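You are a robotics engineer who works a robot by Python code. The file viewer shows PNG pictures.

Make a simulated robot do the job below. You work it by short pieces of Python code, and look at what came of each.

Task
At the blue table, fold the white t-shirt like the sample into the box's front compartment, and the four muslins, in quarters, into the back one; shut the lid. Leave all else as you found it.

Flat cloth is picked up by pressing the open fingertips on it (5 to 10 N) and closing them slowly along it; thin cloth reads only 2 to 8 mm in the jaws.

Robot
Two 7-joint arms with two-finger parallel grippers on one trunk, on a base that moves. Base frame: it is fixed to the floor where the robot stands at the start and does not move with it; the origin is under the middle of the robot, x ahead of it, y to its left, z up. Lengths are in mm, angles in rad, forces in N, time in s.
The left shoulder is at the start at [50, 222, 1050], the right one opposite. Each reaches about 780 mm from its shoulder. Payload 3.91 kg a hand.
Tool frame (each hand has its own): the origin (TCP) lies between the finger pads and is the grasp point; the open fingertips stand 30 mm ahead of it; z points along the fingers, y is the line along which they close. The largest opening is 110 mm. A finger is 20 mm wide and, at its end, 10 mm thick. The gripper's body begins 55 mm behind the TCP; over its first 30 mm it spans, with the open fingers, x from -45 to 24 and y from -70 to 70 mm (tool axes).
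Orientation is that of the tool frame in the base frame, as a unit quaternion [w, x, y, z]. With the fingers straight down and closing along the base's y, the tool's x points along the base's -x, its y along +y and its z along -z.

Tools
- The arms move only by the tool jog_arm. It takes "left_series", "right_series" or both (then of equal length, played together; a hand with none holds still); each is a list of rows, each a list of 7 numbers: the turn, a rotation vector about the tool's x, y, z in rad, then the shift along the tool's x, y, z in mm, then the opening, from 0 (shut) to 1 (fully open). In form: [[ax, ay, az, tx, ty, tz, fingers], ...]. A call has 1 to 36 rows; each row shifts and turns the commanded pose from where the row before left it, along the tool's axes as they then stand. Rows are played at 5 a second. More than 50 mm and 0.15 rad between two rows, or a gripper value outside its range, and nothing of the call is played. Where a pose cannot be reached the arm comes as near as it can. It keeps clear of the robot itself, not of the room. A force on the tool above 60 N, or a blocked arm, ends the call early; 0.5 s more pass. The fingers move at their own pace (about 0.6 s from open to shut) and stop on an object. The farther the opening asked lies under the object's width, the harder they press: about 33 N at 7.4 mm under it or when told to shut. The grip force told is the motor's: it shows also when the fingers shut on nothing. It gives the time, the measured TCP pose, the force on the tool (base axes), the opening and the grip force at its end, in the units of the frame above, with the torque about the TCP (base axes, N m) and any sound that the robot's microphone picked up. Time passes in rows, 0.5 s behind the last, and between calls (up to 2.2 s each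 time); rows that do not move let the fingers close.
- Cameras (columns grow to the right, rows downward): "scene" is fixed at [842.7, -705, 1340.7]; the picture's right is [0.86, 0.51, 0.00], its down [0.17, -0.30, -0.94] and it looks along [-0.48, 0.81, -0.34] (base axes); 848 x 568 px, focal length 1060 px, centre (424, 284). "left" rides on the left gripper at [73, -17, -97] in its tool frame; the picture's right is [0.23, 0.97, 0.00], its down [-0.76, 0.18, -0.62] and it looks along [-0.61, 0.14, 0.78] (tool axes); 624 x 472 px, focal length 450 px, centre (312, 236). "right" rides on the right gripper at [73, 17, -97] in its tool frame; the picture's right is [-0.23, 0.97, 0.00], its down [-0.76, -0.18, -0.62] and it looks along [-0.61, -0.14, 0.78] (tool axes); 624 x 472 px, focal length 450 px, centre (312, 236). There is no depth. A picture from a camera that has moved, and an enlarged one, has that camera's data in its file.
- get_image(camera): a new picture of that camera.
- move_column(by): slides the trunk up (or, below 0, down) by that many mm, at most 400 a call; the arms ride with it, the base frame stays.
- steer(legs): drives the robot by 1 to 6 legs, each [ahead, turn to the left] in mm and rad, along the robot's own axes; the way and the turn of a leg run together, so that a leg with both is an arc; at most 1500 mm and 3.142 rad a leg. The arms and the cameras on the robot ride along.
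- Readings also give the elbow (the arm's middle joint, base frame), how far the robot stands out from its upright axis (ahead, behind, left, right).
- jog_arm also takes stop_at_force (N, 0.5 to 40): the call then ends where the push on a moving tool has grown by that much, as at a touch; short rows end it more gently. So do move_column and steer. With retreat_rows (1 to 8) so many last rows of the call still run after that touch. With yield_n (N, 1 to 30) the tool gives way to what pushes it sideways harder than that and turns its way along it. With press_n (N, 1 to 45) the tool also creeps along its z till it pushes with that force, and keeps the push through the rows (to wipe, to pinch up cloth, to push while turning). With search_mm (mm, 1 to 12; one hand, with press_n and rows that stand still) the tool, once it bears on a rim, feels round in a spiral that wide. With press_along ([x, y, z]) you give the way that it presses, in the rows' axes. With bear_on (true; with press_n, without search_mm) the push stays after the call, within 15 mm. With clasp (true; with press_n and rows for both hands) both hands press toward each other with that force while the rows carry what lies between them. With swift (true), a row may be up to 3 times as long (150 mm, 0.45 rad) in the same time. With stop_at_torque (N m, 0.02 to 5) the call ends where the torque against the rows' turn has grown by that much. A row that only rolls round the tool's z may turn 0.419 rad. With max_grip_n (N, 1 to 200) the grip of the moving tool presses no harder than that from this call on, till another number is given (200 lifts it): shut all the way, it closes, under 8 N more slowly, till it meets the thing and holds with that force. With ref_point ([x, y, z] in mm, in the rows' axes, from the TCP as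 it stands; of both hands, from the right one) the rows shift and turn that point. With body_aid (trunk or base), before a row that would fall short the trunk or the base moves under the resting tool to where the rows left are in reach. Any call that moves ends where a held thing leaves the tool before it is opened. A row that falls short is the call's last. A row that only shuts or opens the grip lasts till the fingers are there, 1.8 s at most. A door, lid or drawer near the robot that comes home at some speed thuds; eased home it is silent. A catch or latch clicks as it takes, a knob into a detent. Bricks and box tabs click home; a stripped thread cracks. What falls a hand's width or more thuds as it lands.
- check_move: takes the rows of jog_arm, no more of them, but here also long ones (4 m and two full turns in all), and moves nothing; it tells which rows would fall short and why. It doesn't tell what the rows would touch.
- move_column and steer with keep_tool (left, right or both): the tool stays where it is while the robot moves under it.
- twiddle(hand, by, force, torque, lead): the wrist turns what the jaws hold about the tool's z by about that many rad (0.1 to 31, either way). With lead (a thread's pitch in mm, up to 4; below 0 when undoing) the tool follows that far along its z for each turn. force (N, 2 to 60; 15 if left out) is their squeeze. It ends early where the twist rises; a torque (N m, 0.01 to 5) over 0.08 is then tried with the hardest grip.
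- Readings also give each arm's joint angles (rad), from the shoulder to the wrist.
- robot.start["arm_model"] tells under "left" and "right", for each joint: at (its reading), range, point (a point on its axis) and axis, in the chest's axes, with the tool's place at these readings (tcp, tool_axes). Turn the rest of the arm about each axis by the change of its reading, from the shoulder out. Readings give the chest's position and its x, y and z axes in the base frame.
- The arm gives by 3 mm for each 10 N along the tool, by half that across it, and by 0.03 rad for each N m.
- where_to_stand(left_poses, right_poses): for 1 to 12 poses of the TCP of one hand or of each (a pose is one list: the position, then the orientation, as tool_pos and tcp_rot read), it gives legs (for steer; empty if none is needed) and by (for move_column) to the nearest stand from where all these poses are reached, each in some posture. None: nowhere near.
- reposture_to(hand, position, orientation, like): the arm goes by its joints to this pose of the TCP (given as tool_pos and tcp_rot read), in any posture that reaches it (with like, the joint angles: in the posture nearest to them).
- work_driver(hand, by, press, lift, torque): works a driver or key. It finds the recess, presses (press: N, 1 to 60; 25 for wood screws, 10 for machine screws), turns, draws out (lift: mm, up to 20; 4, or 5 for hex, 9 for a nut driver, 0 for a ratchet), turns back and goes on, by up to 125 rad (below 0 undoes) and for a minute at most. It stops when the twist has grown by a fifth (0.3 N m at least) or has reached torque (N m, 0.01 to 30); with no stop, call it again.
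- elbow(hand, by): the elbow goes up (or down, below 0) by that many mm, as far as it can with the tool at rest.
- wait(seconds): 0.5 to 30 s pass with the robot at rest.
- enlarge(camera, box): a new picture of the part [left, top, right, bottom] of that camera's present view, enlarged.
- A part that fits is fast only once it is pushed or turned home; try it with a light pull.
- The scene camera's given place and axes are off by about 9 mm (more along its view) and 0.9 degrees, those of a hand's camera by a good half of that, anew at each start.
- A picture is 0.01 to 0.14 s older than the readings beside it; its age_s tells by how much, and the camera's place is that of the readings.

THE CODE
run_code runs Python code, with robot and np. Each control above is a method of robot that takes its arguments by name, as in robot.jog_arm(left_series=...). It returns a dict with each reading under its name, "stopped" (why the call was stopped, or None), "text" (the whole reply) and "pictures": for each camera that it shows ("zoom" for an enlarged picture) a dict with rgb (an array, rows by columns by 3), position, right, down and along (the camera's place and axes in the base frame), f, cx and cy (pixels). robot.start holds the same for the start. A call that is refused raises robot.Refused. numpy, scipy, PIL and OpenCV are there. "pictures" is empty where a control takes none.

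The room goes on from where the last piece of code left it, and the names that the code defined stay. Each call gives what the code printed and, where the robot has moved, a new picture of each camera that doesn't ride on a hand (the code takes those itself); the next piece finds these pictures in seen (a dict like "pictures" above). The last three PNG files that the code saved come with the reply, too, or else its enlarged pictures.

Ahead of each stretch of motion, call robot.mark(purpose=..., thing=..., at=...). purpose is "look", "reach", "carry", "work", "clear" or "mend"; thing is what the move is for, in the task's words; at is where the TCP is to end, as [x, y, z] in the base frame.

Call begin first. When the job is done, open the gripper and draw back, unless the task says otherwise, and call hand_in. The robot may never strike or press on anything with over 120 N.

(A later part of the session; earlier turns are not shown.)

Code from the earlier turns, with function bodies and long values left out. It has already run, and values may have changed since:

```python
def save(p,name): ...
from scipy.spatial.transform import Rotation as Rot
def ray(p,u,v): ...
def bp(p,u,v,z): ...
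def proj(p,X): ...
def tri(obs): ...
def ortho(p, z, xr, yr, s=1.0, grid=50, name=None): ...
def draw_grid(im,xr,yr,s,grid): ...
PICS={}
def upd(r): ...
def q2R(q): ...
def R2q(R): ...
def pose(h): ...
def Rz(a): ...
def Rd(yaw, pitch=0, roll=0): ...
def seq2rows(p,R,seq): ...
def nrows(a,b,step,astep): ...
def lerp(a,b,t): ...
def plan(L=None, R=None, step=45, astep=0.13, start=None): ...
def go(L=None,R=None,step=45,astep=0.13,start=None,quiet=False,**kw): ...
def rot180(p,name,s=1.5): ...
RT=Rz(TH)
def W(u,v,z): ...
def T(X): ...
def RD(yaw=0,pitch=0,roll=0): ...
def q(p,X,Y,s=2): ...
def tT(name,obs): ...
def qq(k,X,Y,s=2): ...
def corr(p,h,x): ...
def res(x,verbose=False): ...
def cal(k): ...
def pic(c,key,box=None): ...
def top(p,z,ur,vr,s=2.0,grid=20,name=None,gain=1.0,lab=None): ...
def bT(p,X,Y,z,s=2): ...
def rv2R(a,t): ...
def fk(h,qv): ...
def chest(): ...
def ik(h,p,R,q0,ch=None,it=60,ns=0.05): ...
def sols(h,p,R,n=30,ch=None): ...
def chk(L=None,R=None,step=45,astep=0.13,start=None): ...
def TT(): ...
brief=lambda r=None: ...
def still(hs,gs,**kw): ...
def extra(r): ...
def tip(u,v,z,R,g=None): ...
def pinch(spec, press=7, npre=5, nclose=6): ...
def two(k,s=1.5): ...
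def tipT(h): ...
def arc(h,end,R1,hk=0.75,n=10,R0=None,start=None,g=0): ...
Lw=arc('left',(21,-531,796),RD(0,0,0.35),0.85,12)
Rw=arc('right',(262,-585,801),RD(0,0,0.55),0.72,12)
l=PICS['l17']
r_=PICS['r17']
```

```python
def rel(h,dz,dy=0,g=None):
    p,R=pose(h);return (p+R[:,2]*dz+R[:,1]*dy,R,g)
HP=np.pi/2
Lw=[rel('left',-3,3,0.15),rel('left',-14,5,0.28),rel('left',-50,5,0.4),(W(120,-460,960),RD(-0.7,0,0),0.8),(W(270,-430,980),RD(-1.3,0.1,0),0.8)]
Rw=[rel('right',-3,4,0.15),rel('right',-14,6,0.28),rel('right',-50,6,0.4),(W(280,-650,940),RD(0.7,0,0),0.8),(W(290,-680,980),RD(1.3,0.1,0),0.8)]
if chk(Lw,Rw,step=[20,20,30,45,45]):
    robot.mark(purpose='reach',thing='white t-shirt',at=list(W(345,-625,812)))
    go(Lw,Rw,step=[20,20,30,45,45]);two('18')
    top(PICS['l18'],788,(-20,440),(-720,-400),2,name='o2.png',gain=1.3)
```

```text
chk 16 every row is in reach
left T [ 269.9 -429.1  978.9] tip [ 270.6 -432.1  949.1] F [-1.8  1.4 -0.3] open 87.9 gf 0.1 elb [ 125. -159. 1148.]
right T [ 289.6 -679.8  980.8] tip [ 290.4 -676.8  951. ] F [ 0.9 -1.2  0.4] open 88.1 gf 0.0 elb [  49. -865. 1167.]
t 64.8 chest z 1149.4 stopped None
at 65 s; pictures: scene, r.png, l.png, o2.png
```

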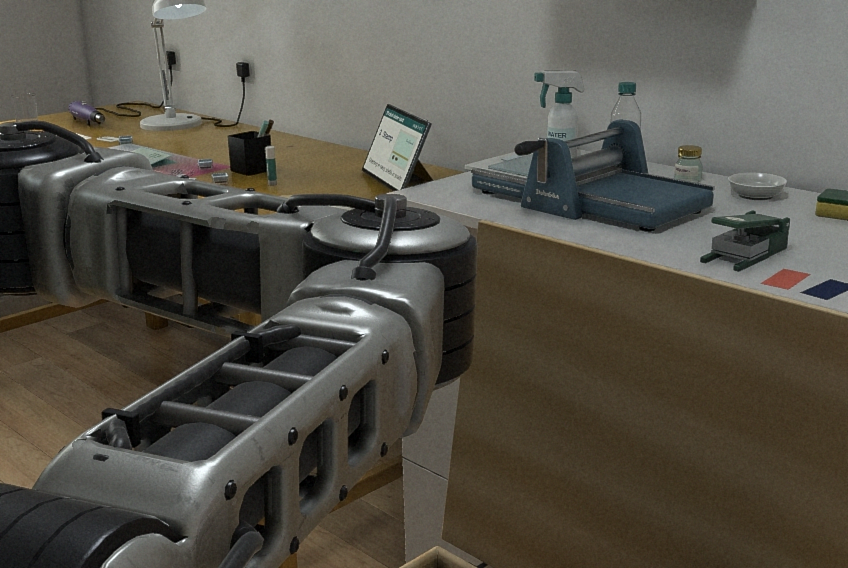

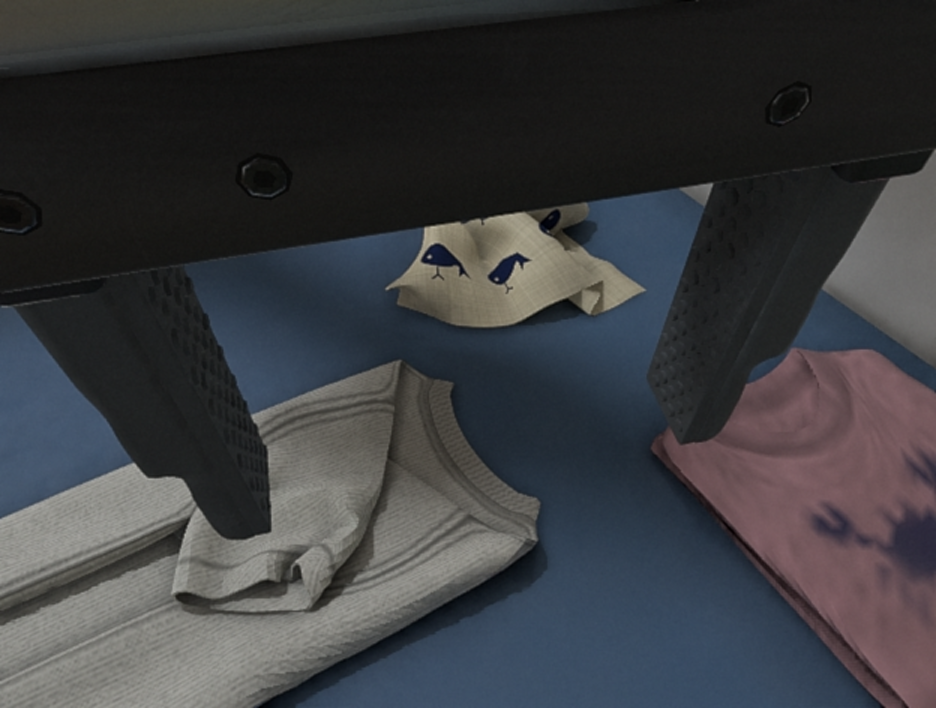

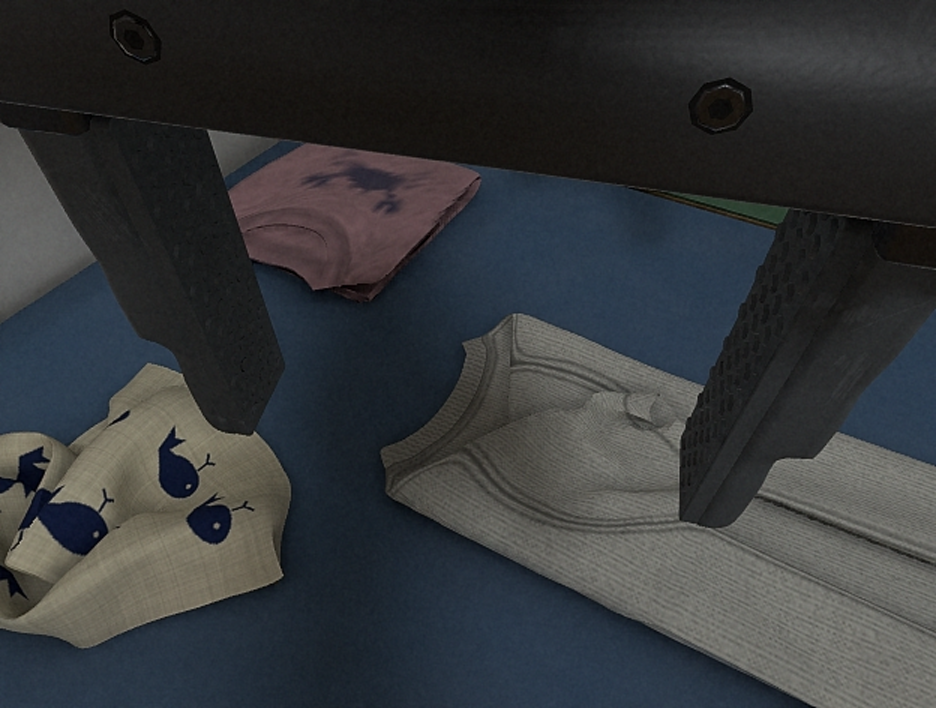

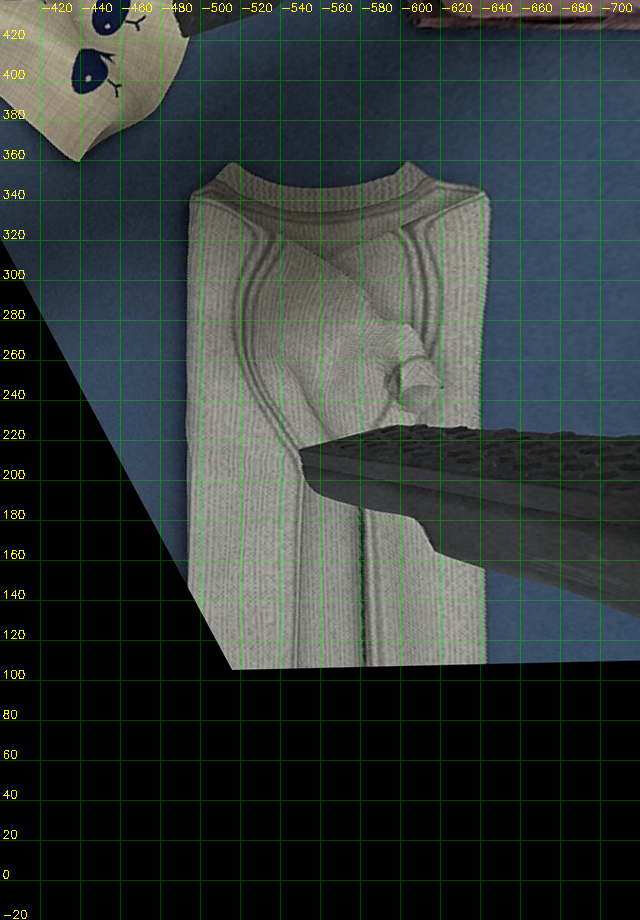

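```python
def RG(yaw,lu=0,lv=0):
    return RT@Rot.from_rotvec([lv,-lu,0]).as_matrix()@Rd(yaw)
def chk(L=None,R=None,step=45,astep=0.13,start=None,v=False):
    for f in (1,2,3,5):
        rows,seq=plan(L,R,[s*f for s in step] if isinstance(step,list) else step*f,astep*f,start)
        n=len(next(iter(rows.values())))
        if n<=36: break
    r=robot.check_move(**rows);t=r['text'];print('chk',n,t)
    if 'every row' not in t and v:
        for h in seq: print(h,[(i+1,tuple(int(x) for x in T(s[0]))) for i,s in enumerate(seq[h])])
    return 'every row' in t
for lu,lv in[(-0.06,0.12),(0,0.15),(0,0.25)]:
    RL=RG(-HP,lu,-lv);RR=RG(HP,lu,lv*0.7)
    Lw=[tip(341,-508,850,RL,50/110),tip(341,-508,785,RL,50/110),tip(180,-508,930,RG(-HP,0.2,-lv)),tip(36,-510,805,RG(-HP,0.45,-lv))]
    Rw=[tip(341,-629,850,RR,50/110),tip(341,-629,785,RR,50/110),tip(180,-629,930,RG(HP,0.2,lv)),tip(36,-631,805,RG(HP,0.45,lv))]
    print(lu,lv);chk(Lw,Rw)
```

```text
-0.06 0.12
chk 16 left hand would fall short: row 4, 5, 6 (row 4: joint 2 at its end (1 is at the shoulder); short by 7.0 mm and 0.017 rad; another posture of the arm reaches the last pose; with body_aid the robot looks for a place from which the rows are in reach)
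right hand would fall short: row 14, 15, 16 (row 14: joint 4 at its end (1 is at the shoulder); short by 23.0 mm and 0.035 rad; the last pose is in reach with the trunk moved by 50.0 mm; with body_aid the robot looks for a place from which the rows are in reach)
0 0.15
chk 16 left hand would fall short: row 6 (row 6: joint 2 at its end (1 is at the shoulder); short by 18.0 mm and 0.0 rad; another posture of the arm reaches the last pose; with body_aid the robot looks for a place from which the rows are in reach)
right hand would fall short: row 14, 15, 16 (row 14: joint 4 at its end (1 is at the shoulder); short by 21.0 mm and 0.035 rad; the last pose is in reach with the trunk moved by 50.0 mm; with body_aid the robot looks for a place from which the rows are in reach)
0 0.25
chk 16 right hand would fall short: row 14, 15, 16 (row 14: joint 4 at its end (1 is at the shoulder); short by 18.0 mm and 0.017 rad; the last pose is in reach with the trunk moved by 50.0 mm; with body_aid the robot looks for a place from which the rows are in reach)
at 65 s; pictures: scene
```

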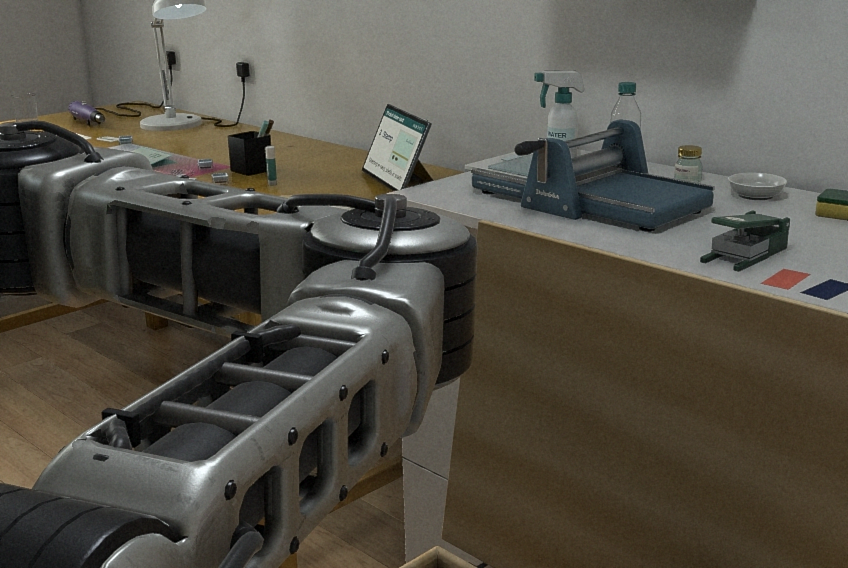

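```python
robot.mark(purpose='reach',thing='white t-shirt',at=list(W(341,-629,815)))
r=upd(robot.steer(legs=[[0,-0.15]]));extra(r);TT()
RL=RG(-HP,-0.06,-0.1);RR=RG(HP,-0.06,0.1)
Lw=[tip(341,-509,850,RL,52/110),tip(341,-509,793,RL,52/110)]
Rw=[tip(341,-627,850,RR,52/110),tip(341,-627,793,RR,52/110)]
if chk(Lw+[tip(341,-509,783,RL),tip(180,-508,930,RG(-HP,0.1,-.12)),tip(36,-510,805,RG(-HP,0.35,-.15))],Rw+[tip(341,-627,783,RR),tip(180,-627,930,RG(HP,0.1,.12)),tip(36,-629,805,RG(HP,0.35,.15))],v=True):
    go(Lw,Rw,step=[45,25]);two('19')
```

```text
left T [ 265.9 -500.9  978.8] tip [ 266.3 -504.   949. ] F [-1.3  0.3 -1. ] open 87.9 gf 0.1 elb [ 162. -212. 1149.]
right T [ 247.8 -753.1  981. ] tip [ 249.  -750.3  951.2] F [-0.3  0.   2.5] open 88.1 gf 0.0 elb [ -19. -900. 1167.]
t 66.0 chest z 1149.8 stopped None
chk 18 right hand would fall short: row 18 (row 18: joint 4 at its end (1 is at the shoulder); short by 20.0 mm and 0.035 rad; the last pose is in reach with the trunk moved by 50.0 mm; with body_aid the robot looks for a place from which the rows are in reach)
left [(1, (281, -501, 958)), (2, (296, -502, 939)), (3, (312, -503, 919)), (4, (327, -504, 899)), (5, (342, -506, 879)), (6, (342, -506, 851)), (7, (342, -506, 822)), (8, (342, -506, 812)), (9, (309, -505, 842)), (10, (276, -505, 871)), (11, (243, -505, 900)), (12, (210, -504, 930)), (13, (177, -504, 959)), (14, (146, -504, 934)), (15, (116, -504, 908)), (16, (86, -505, 883)), (17, (56, -505, 858)), (18, (25, -505, 832))]
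right [(1, (266, -728, 960)), (2, (285, -703, 940)), (3, (304, -679, 920)), (4, (323, -654, 900)), (5, (342, -629, 879)), (6, (342, -629, 851)), (7, (342, -629, 822)), (8, (342, -629, 812)), (9, (309, -630, 842)), (10, (276, -630, 871)), (11, (243, -630, 900)), (12, (210, -630, 930)), (13, (177, -630, 959)), (14, (146, -631, 934)), (15, (116, -631, 908)), (16, (86, -632, 883)), (17, (56, -632, 858)), (18, (25, -633, 832))]
at 66 s; pictures: scene
```

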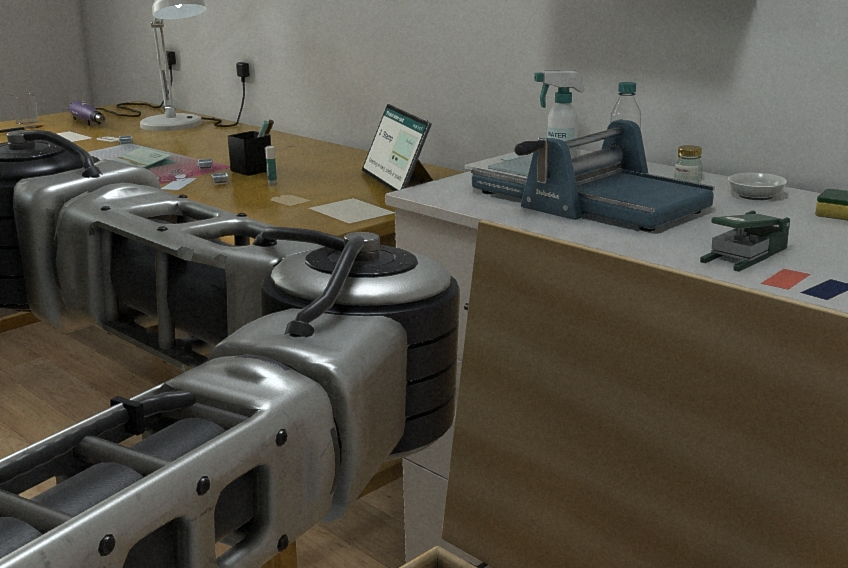

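```python
go(Lw,Rw,step=[45,25]);two('19')
```

```text
left T [ 342.2 -506.4  822.5] tip [ 340.3 -509.3  792.7] F [-0.5  0.8  1.3] open 51.9 gf 0.0 elb [ 141. -303. 1071.]
right T [ 342.3 -630.2  822.6] tip [ 340.5 -627.2  792.8] F [1.4 0.1 2.3] open 52.1 gf 0.1 elb [  85. -726. 1083.]
t 68.3 chest z 1149.8 stopped None
at 68 s; pictures: scene, r.png, l.png
```

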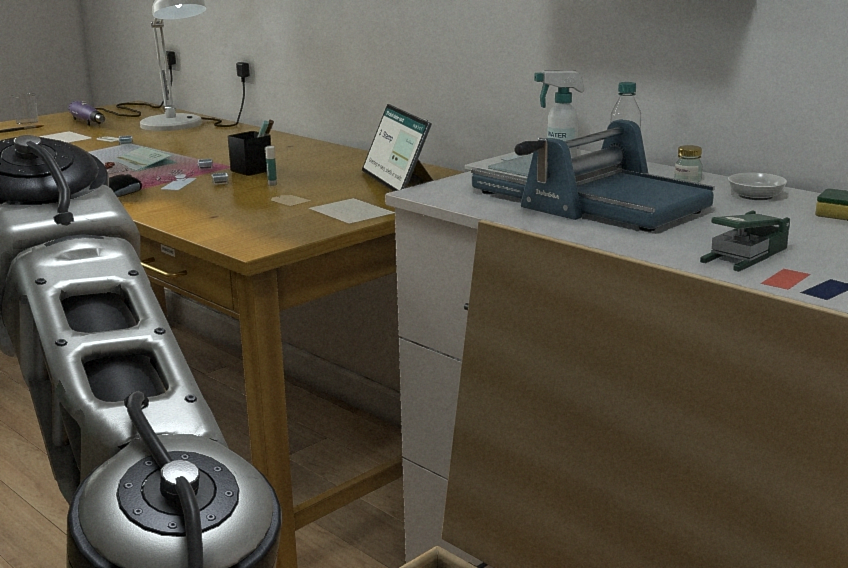

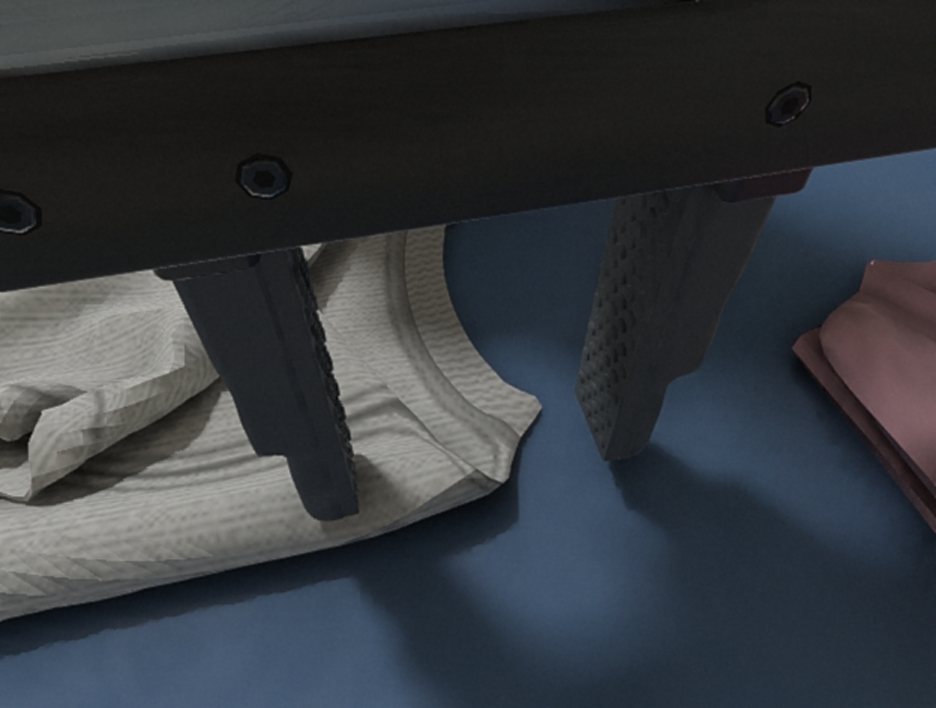

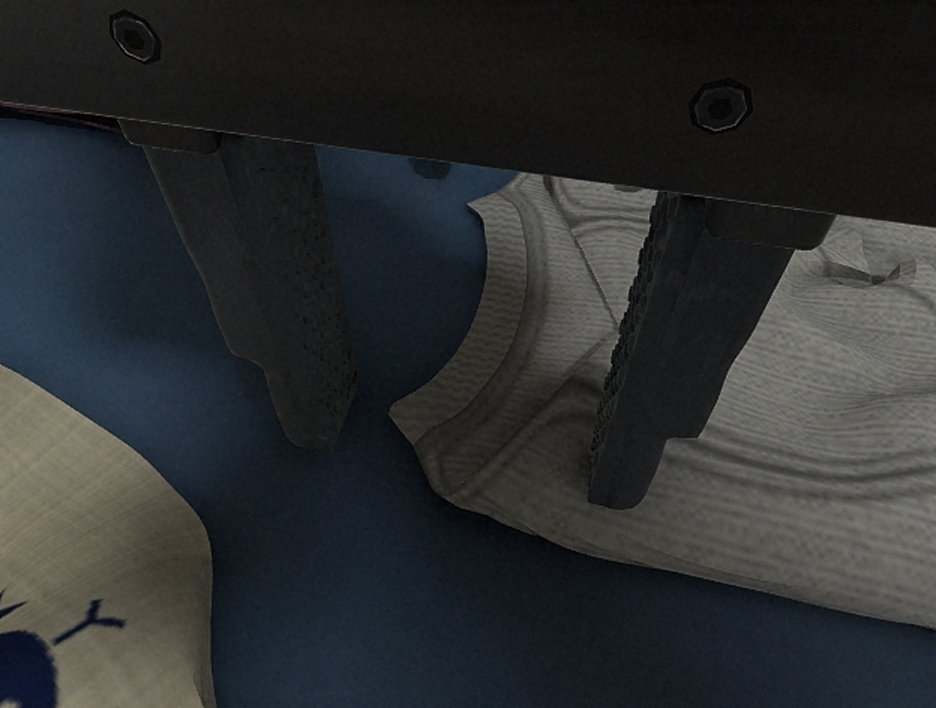

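```python
robot.mark(purpose='work',thing='white t-shirt',at=list(W(318,-629,814)))
pinch({'left':(52,-1),'right':(52,1)},npre=7,press=8);two('20')
```

```text
left T [ 318.3 -508.4  814.3] tip [ 316.5 -511.5  784.5] F [1.6 0.4 6.7] open 4.5 gf 11.1 elb [ 144. -277. 1062.]
right T [ 318.2 -628.5  813.3] tip [ 316.6 -625.4  783.5] F [ 1.9 -0.9  6.9] open 4.4 gf 33.0 elb [  74. -760. 1079.]
t 71.5 chest z 1149.8 stopped None
at 72 s; pictures: scene, r.png, l.png
```

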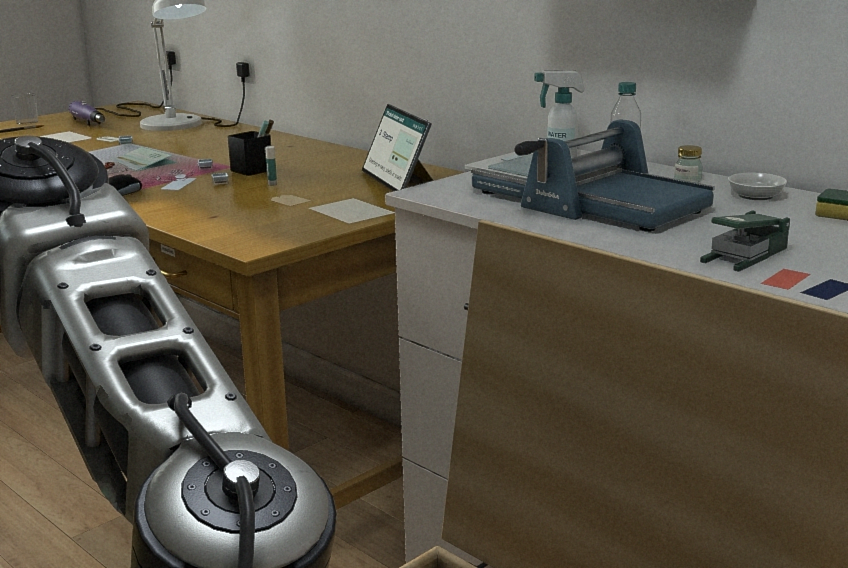

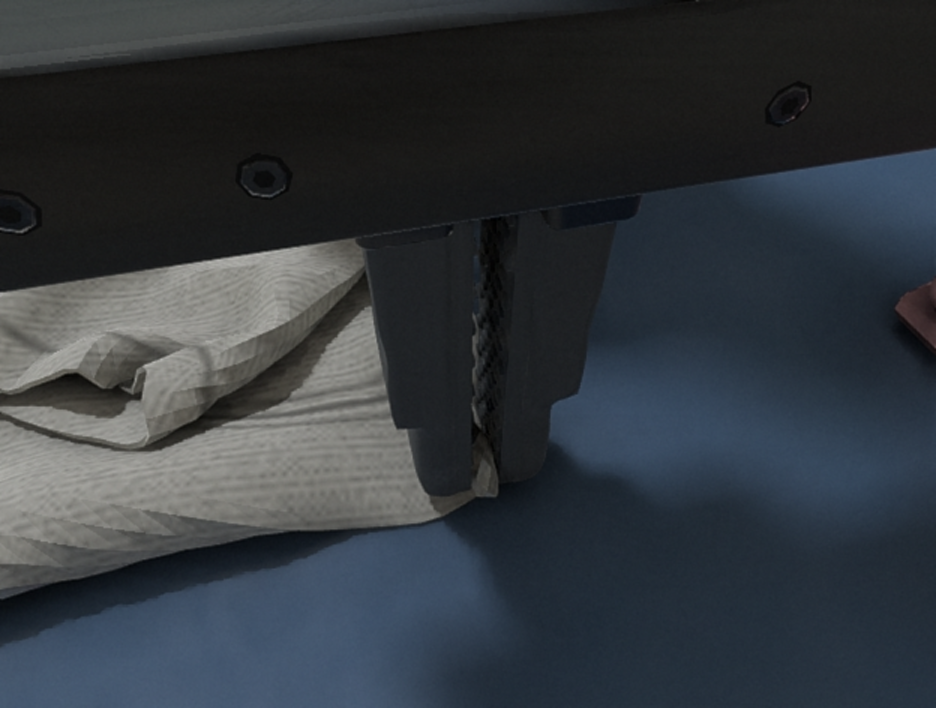

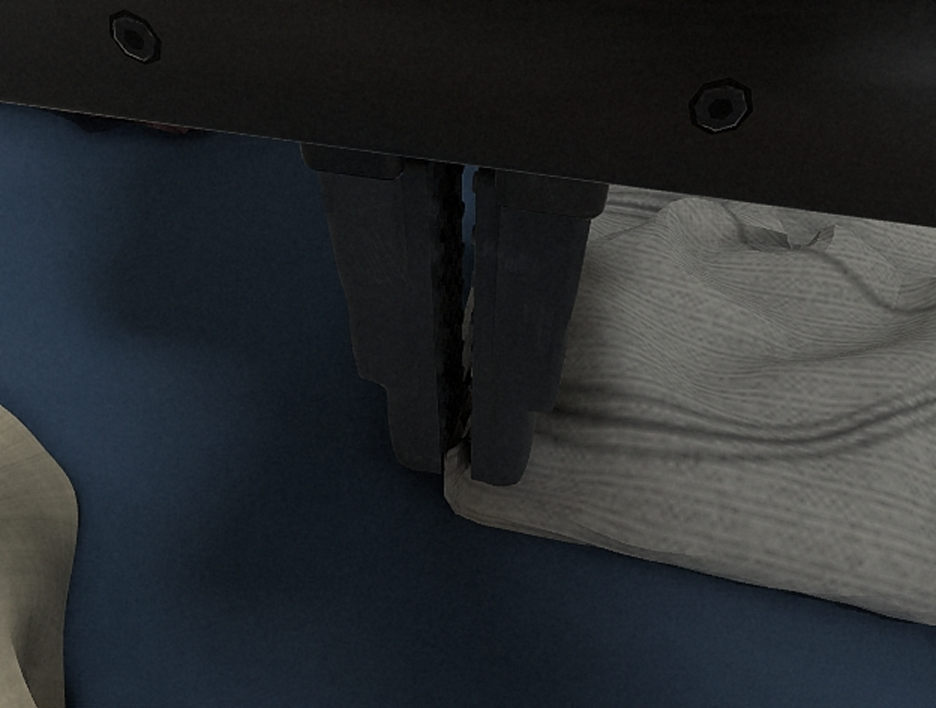

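```python
path=[(312,800,-0.04),(295,825,0),(255,850,0.05),(190,855,0.1),(120,840,0.16),(70,820,0.2),(44,803,0.24)]
Lw=[tip(u,-511.5-2*(316-u)/272,z,RG(-HP,l,-0.12),0) for u,z,l in path]
Rw=[tip(u,-625.5-2.5*(316-u)/272,z,RG(HP,l,0.12),0) for u,z,l in path]
if chk(Lw,Rw,step=24,v=True):
    robot.mark(purpose='work',thing='white t-shirt',at=list(Rw[-1][0]))
    go(Lw,Rw,step=24);two('21')
```

```text
chk 18 every row is in reach
!! left off by [-1.17  0.85 -3.93]
left T [  35.5 -509.4  828. ] tip [  42.6 -513.   799.1] F [0.4 0.2 0.5] open 4.3 gf 10.6 elb [ 139. -242. 1037.]
right T [  35.9 -631.7  829.7] tip [  42.9 -628.2  800.7] F [ 1.8 -0.6  2.5] open 4.3 gf 33.4 elb [ -73. -925. 1086.]
t 75.6 chest z 1150.4 stopped None
at 76 s; pictures: scene, r.png, l.png
```

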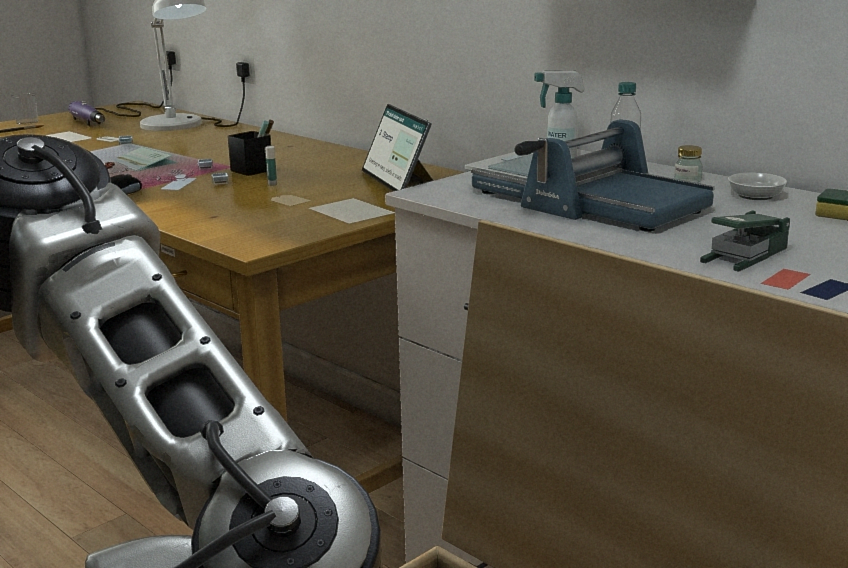

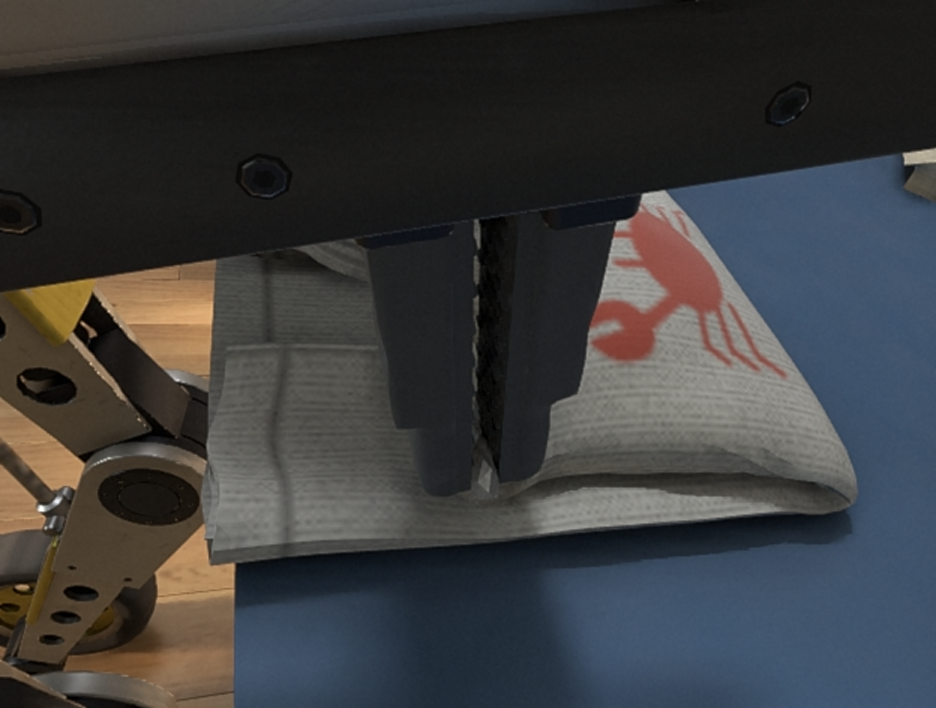

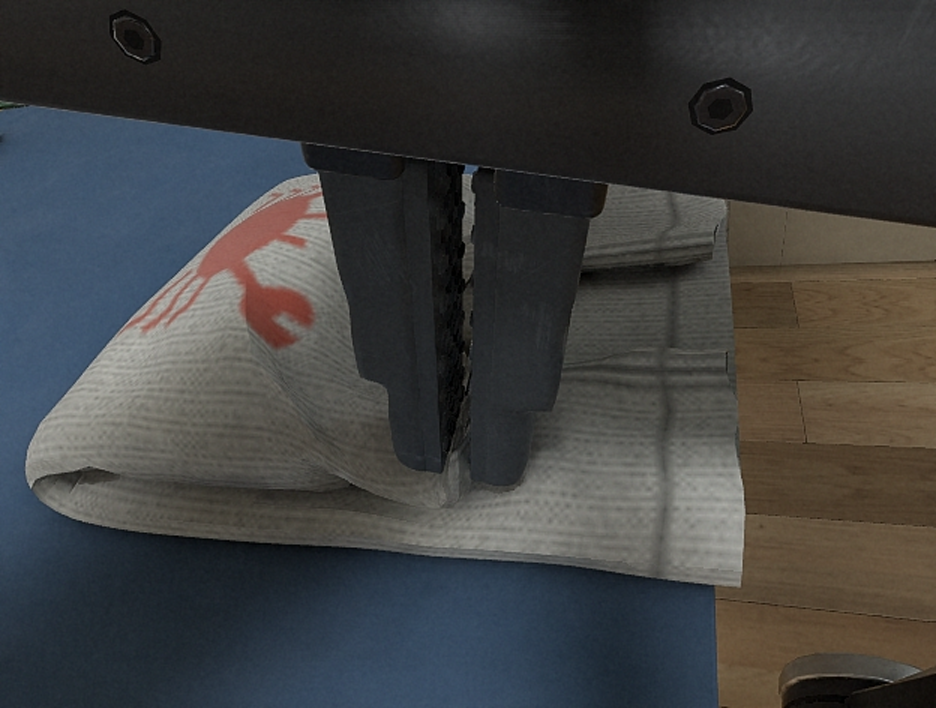

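```python
l=PICS['l21'];r_=PICS['r21']
print('L hem corner',bT(l,741,586,781,1.5),'table edge',bT(l,716,650,780,1.5),'fold',bT(l,27,470,792,1.5),'side',bT(l,300,543,783,1.5))
print('R hem corner',bT(r_,212,563,781,1.5),'table edge',bT(r_,234,650,780,1.5),'fold',bT(r_,857,490,792,1.5),'side',bT(r_,600,537,783,1.5))
```

```text
L hem corner [ -11.52 -494.9   781.  ] table edge [  -6.72 -482.49  780.  ] fold [ 162.47 -501.57  792.  ] side [  81.38 -493.56  783.  ]
R hem corner [ -14.05 -637.88  781.  ] table edge [  -9.74 -656.3   780.  ] fold [ 146.25 -642.76  792.  ] side [  73.04 -642.94  783.  ]
at 76 s; pictures: none, as the robot has not moved
```

```python
Lw=[tip(38,-513,815,RG(-HP,0.2,-0.12),0),tip(29,-513,814,RG(-HP,0.18,-0.12),0),tip(27,-513,803,RG(-HP,0.18,-0.12),0)]
Rw=[tip(38,-627,815,RG(HP,0.2,0.12),0),tip(29,-627,814,RG(HP,0.18,0.12),0),tip(27,-627,803,RG(HP,0.18,0.12),0)]
if chk(Lw,Rw,step=12,v=True):
    go(Lw,Rw,step=12);two('22')
    l=PICS['l22'];r_=PICS['r22']
```

```text
chk 4 every row is in reach
left T [  22.2 -509.2  832. ] tip [  27.4 -512.7  802.7] F [-0.9 -1.6 -0.4] open 4.3 gf 10.3 elb [ 138. -240. 1034.]
right T [  21.5 -630.7  833. ] tip [  26.8 -627.1  803.7] F [0.5 0.  1.7] open 4.3 gf 33.0 elb [ -72. -927. 1092.]
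t 76.8 chest z 1149.8 stopped None
at 77 s; pictures: scene, r.png, l.png
```

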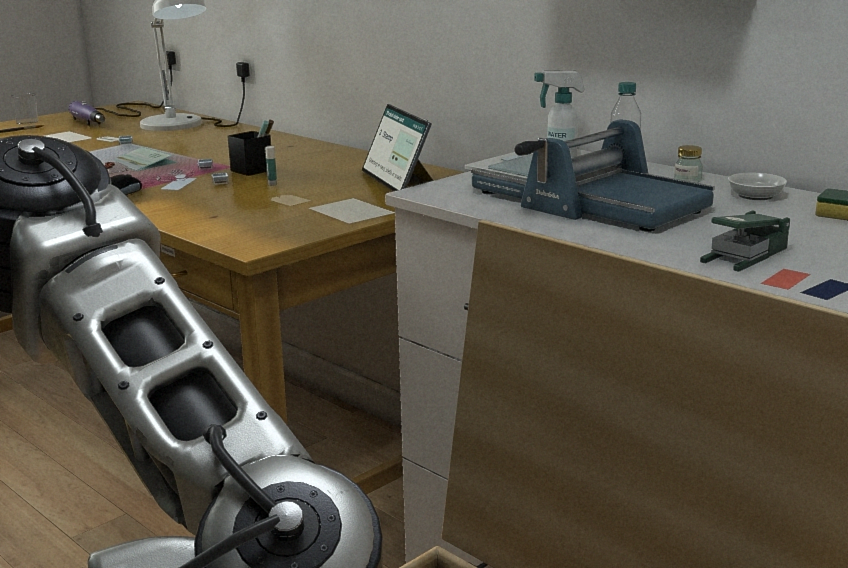

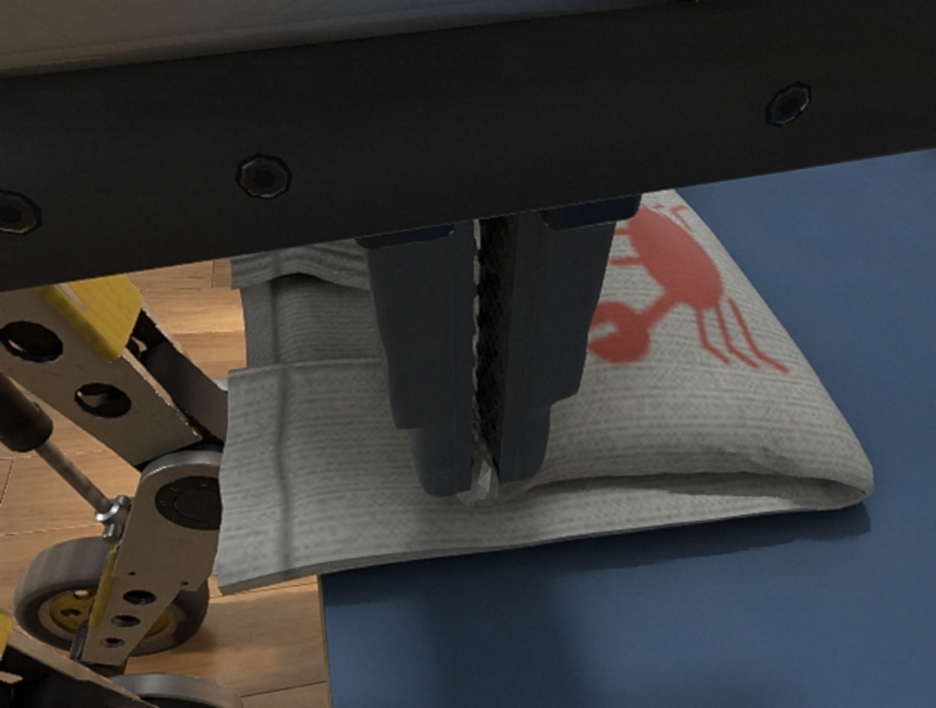

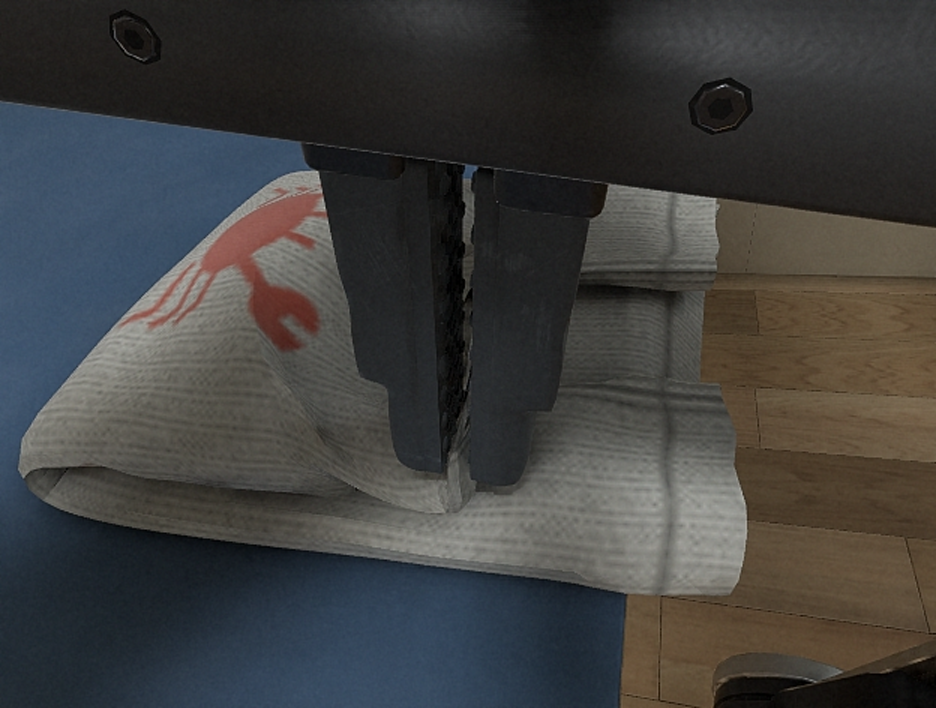

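```python
path=[(36,835,0.16),(65,875,0.12),(110,902,0.06),(160,918,0),(210,926,0),(255,928,0)]
Lw=[tip(u,-513,z,RG(-HP,l,-0.12),0) for u,z,l in path]
Rw=[tip(u,-627,z,RG(HP,l,0.12),0) for u,z,l in path]
if chk(Lw,Rw,step=25,v=True):
    robot.mark(purpose='mend',thing='white t-shirt',at=list(Rw[-1][0]))
    go(Lw,Rw,step=25);two('23')
```

```text
chk 16 every row is in reach
left T [ 255.4 -508.6  958.4] tip [ 255.4 -512.3  928.6] F [-0.9 -0.3 -2.1] open 4.2 gf 10.3 elb [ 160. -215. 1115.]
right T [ 256.1 -630.4  957.4] tip [ 256.1 -626.7  927.6] F [ 1.5  0.5 -0.2] open 4.3 gf 32.9 elb [  39. -843. 1151.]
t 80.8 chest z 1152.0 stopped None
at 81 s; pictures: scene, r.png, l.png
```

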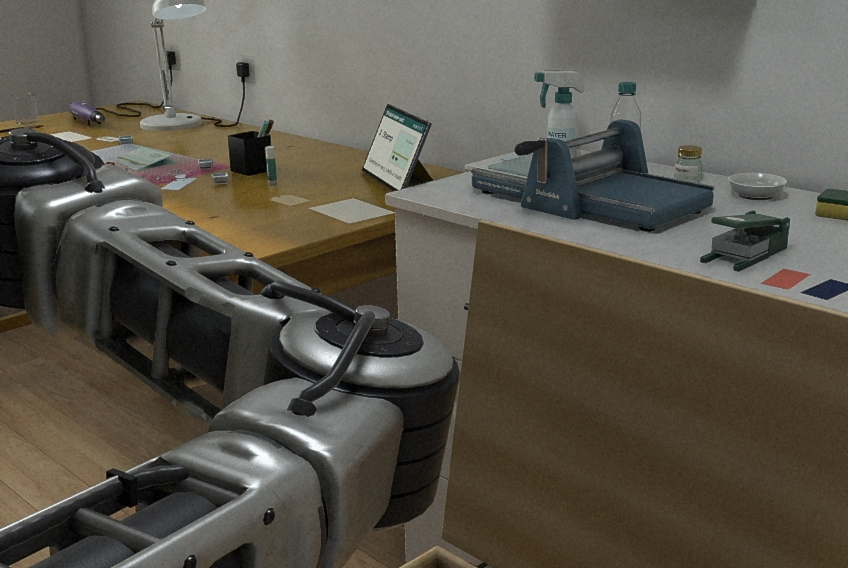

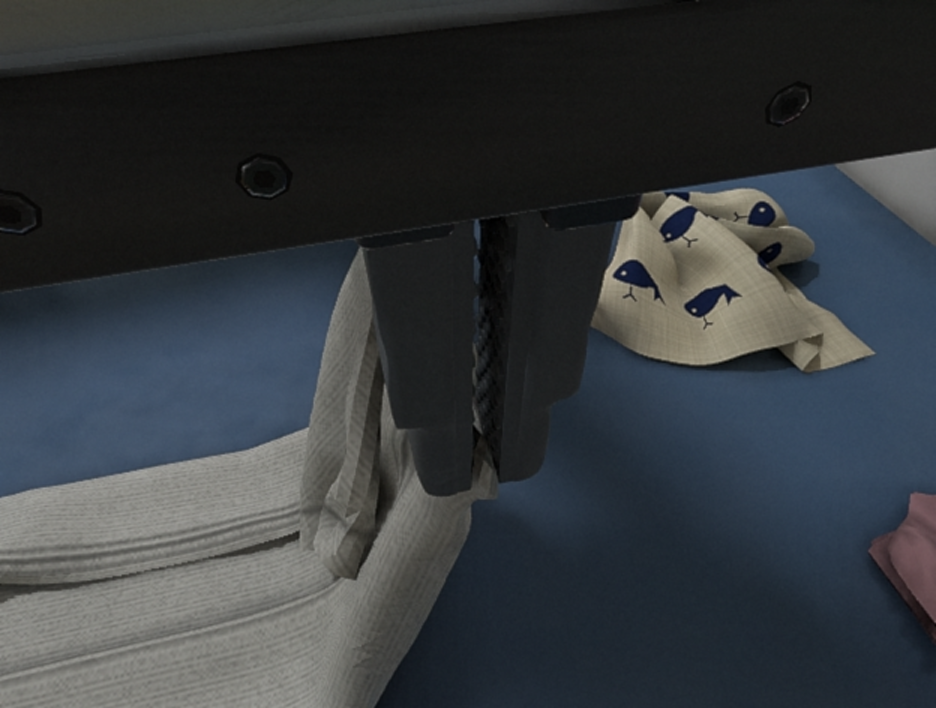

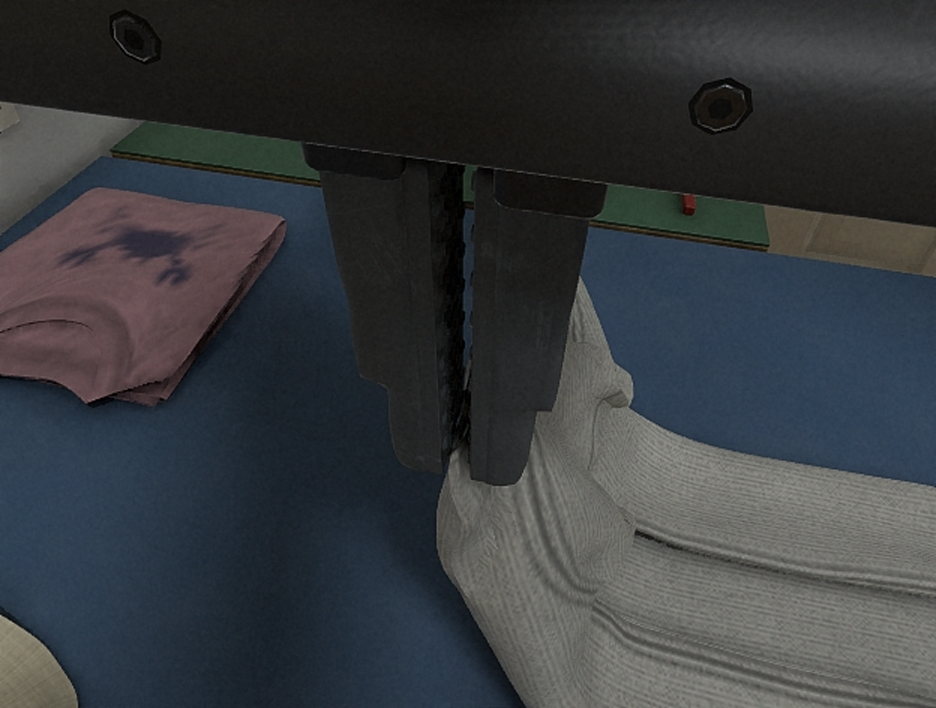

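```python
l=PICS['l23'];r_=PICS['r23']
print(bT(l,936,487,785,1.5),bT(l,936,700,785,1.5),bT(r_,0,495,785,1.5),bT(r_,0,700,785,1.5))
path=[(215,936,0.02),(175,930,0.06),(135,908,0.1),(105,875,0.14)]
Lw=[tip(u,-513,z,RG(-HP,l,-0.12),0) for u,z,l in path]
Rw=[tip(u,-627,z,RG(HP,l,0.12),0) for u,z,l in path]
robot.mark(purpose='work',thing='white t-shirt',at=list(Rw[-1][0]))
go(Lw,Rw,step=24);two('24')
```

```text
[  58.64 -648.08  785.  ] [  84.56 -546.86  785.  ] [  55.26 -490.84  785.  ] [  78.66 -589.36  785.  ]
left T [ 100.2 -509.6  903.8] tip [ 104.3 -513.1  874.3] F [-1.1  0.3 -0.8] open 4.2 gf 10.0 elb [ 155. -210. 1083.]
right T [ 100.2 -631.1  904.2] tip [ 104.5 -627.5  874.7] F [ 0.5 -0.8  1.5] open 4.3 gf 33.5 elb [ -41. -916. 1133.]
t 83.6 chest z 1149.8 stopped None
at 85 s; pictures: scene, r.png, l.png
```

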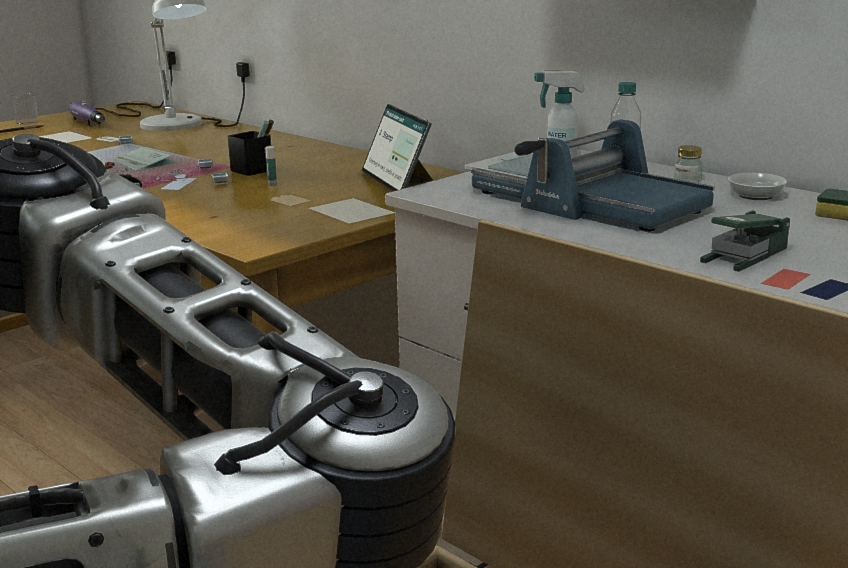

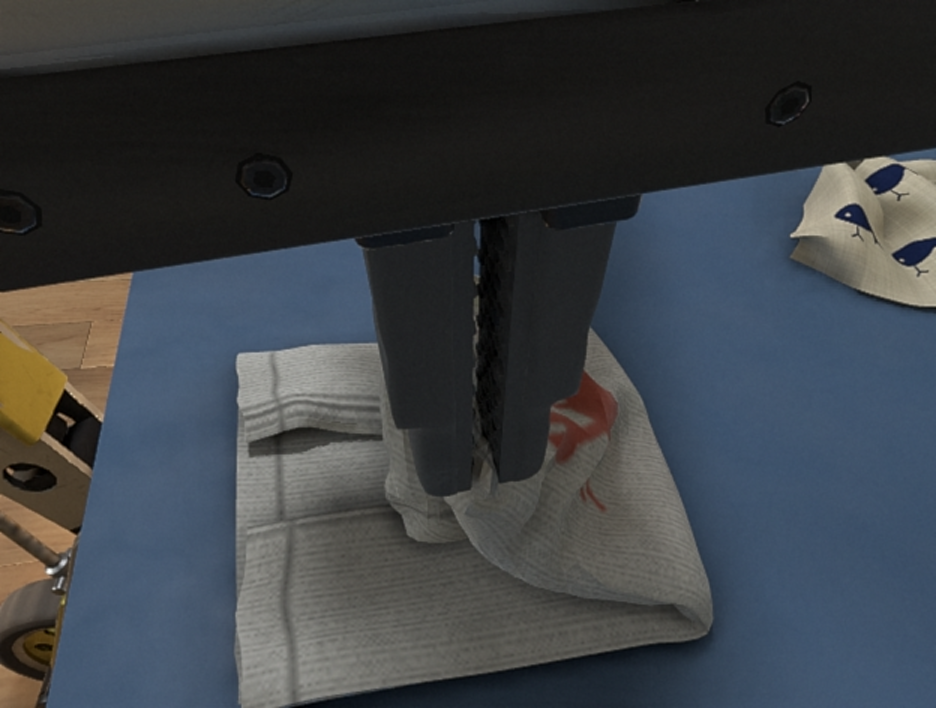

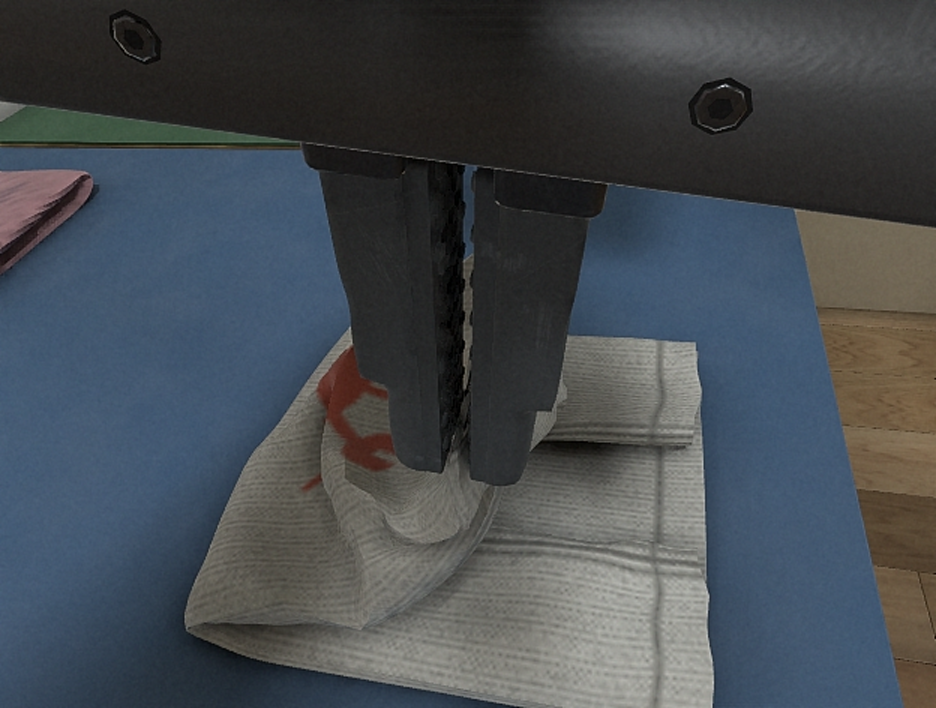

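```python
l=PICS['l24'];r_=PICS['r24']
print('L hem',bT(l,713,700,785,1.5),bT(l,697,343,787,1.5),'fold',bT(l,186,625,792,1.5),'side',bT(l,450,693,783,1.5))
print('R hem',bT(r_,240,700,785,1.5),bT(r_,237,354,787,1.5),'fold',bT(r_,712,620,790,1.5),'side',bT(r_,500,675,783,1.5))
```

```text
L hem [  43.43 -503.59  785.  ] [  45.13 -646.77  787.  ] fold [ 199.22 -494.39  792.  ] side [ 115.43 -492.9   783.  ]
R hem [  42.93 -636.53  785.  ] [  41.53 -495.01  787.  ] fold [ 189.27 -642.34  790.  ] side [ 118.11 -643.34  783.  ]
at 85 s; pictures: none, as the robot has not moved
```

```python
path=[(86,845,0.2),(78,820,0.25),(77,802,0.3)]
Lw=[tip(u,-512,z,RG(-HP,l,-0.12),0) for u,z,l in path]
Rw=[tip(u,-628,z,RG(HP,l,0.12),0) for u,z,l in path]
go(Lw,Rw,step=18,quiet=True)
robot.mark(purpose='clear',thing='white t-shirt',at=list(W(60,-650,900)))
Lw=[rel('left',-3,2,0.15),rel('left',-12,3,0.3),rel('left',-35,3,0.45),tip(62,-495,875,RG(-HP,0.08,-0.12),0.6)]
Rw=[rel('right',-3,-2,0.15),rel('right',-12,-3,0.3),rel('right',-35,-3,0.45),tip(62,-645,875,RG(HP,0.08,0.12),0.6)]
go(Lw,Rw,step=[20,20,30,30]);two('25')
```

```text
left T [  60.4 -491.2  903.3] tip [  62.8 -494.8  873.6] F [-0.8  0.8 -0.8] open 66.0 gf 0.0 elb [ 151. -200. 1073.]
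right T [  58.9 -648.4  904. ] tip [  61.5 -645.   874.3] F [-1.  -0.5  3. ] open 65.7 gf 0.0 elb [ -71. -932. 1136.]
t 88.7 chest z 1149.1 stopped None
at 89 s; pictures: scene, r.png, l.png
```

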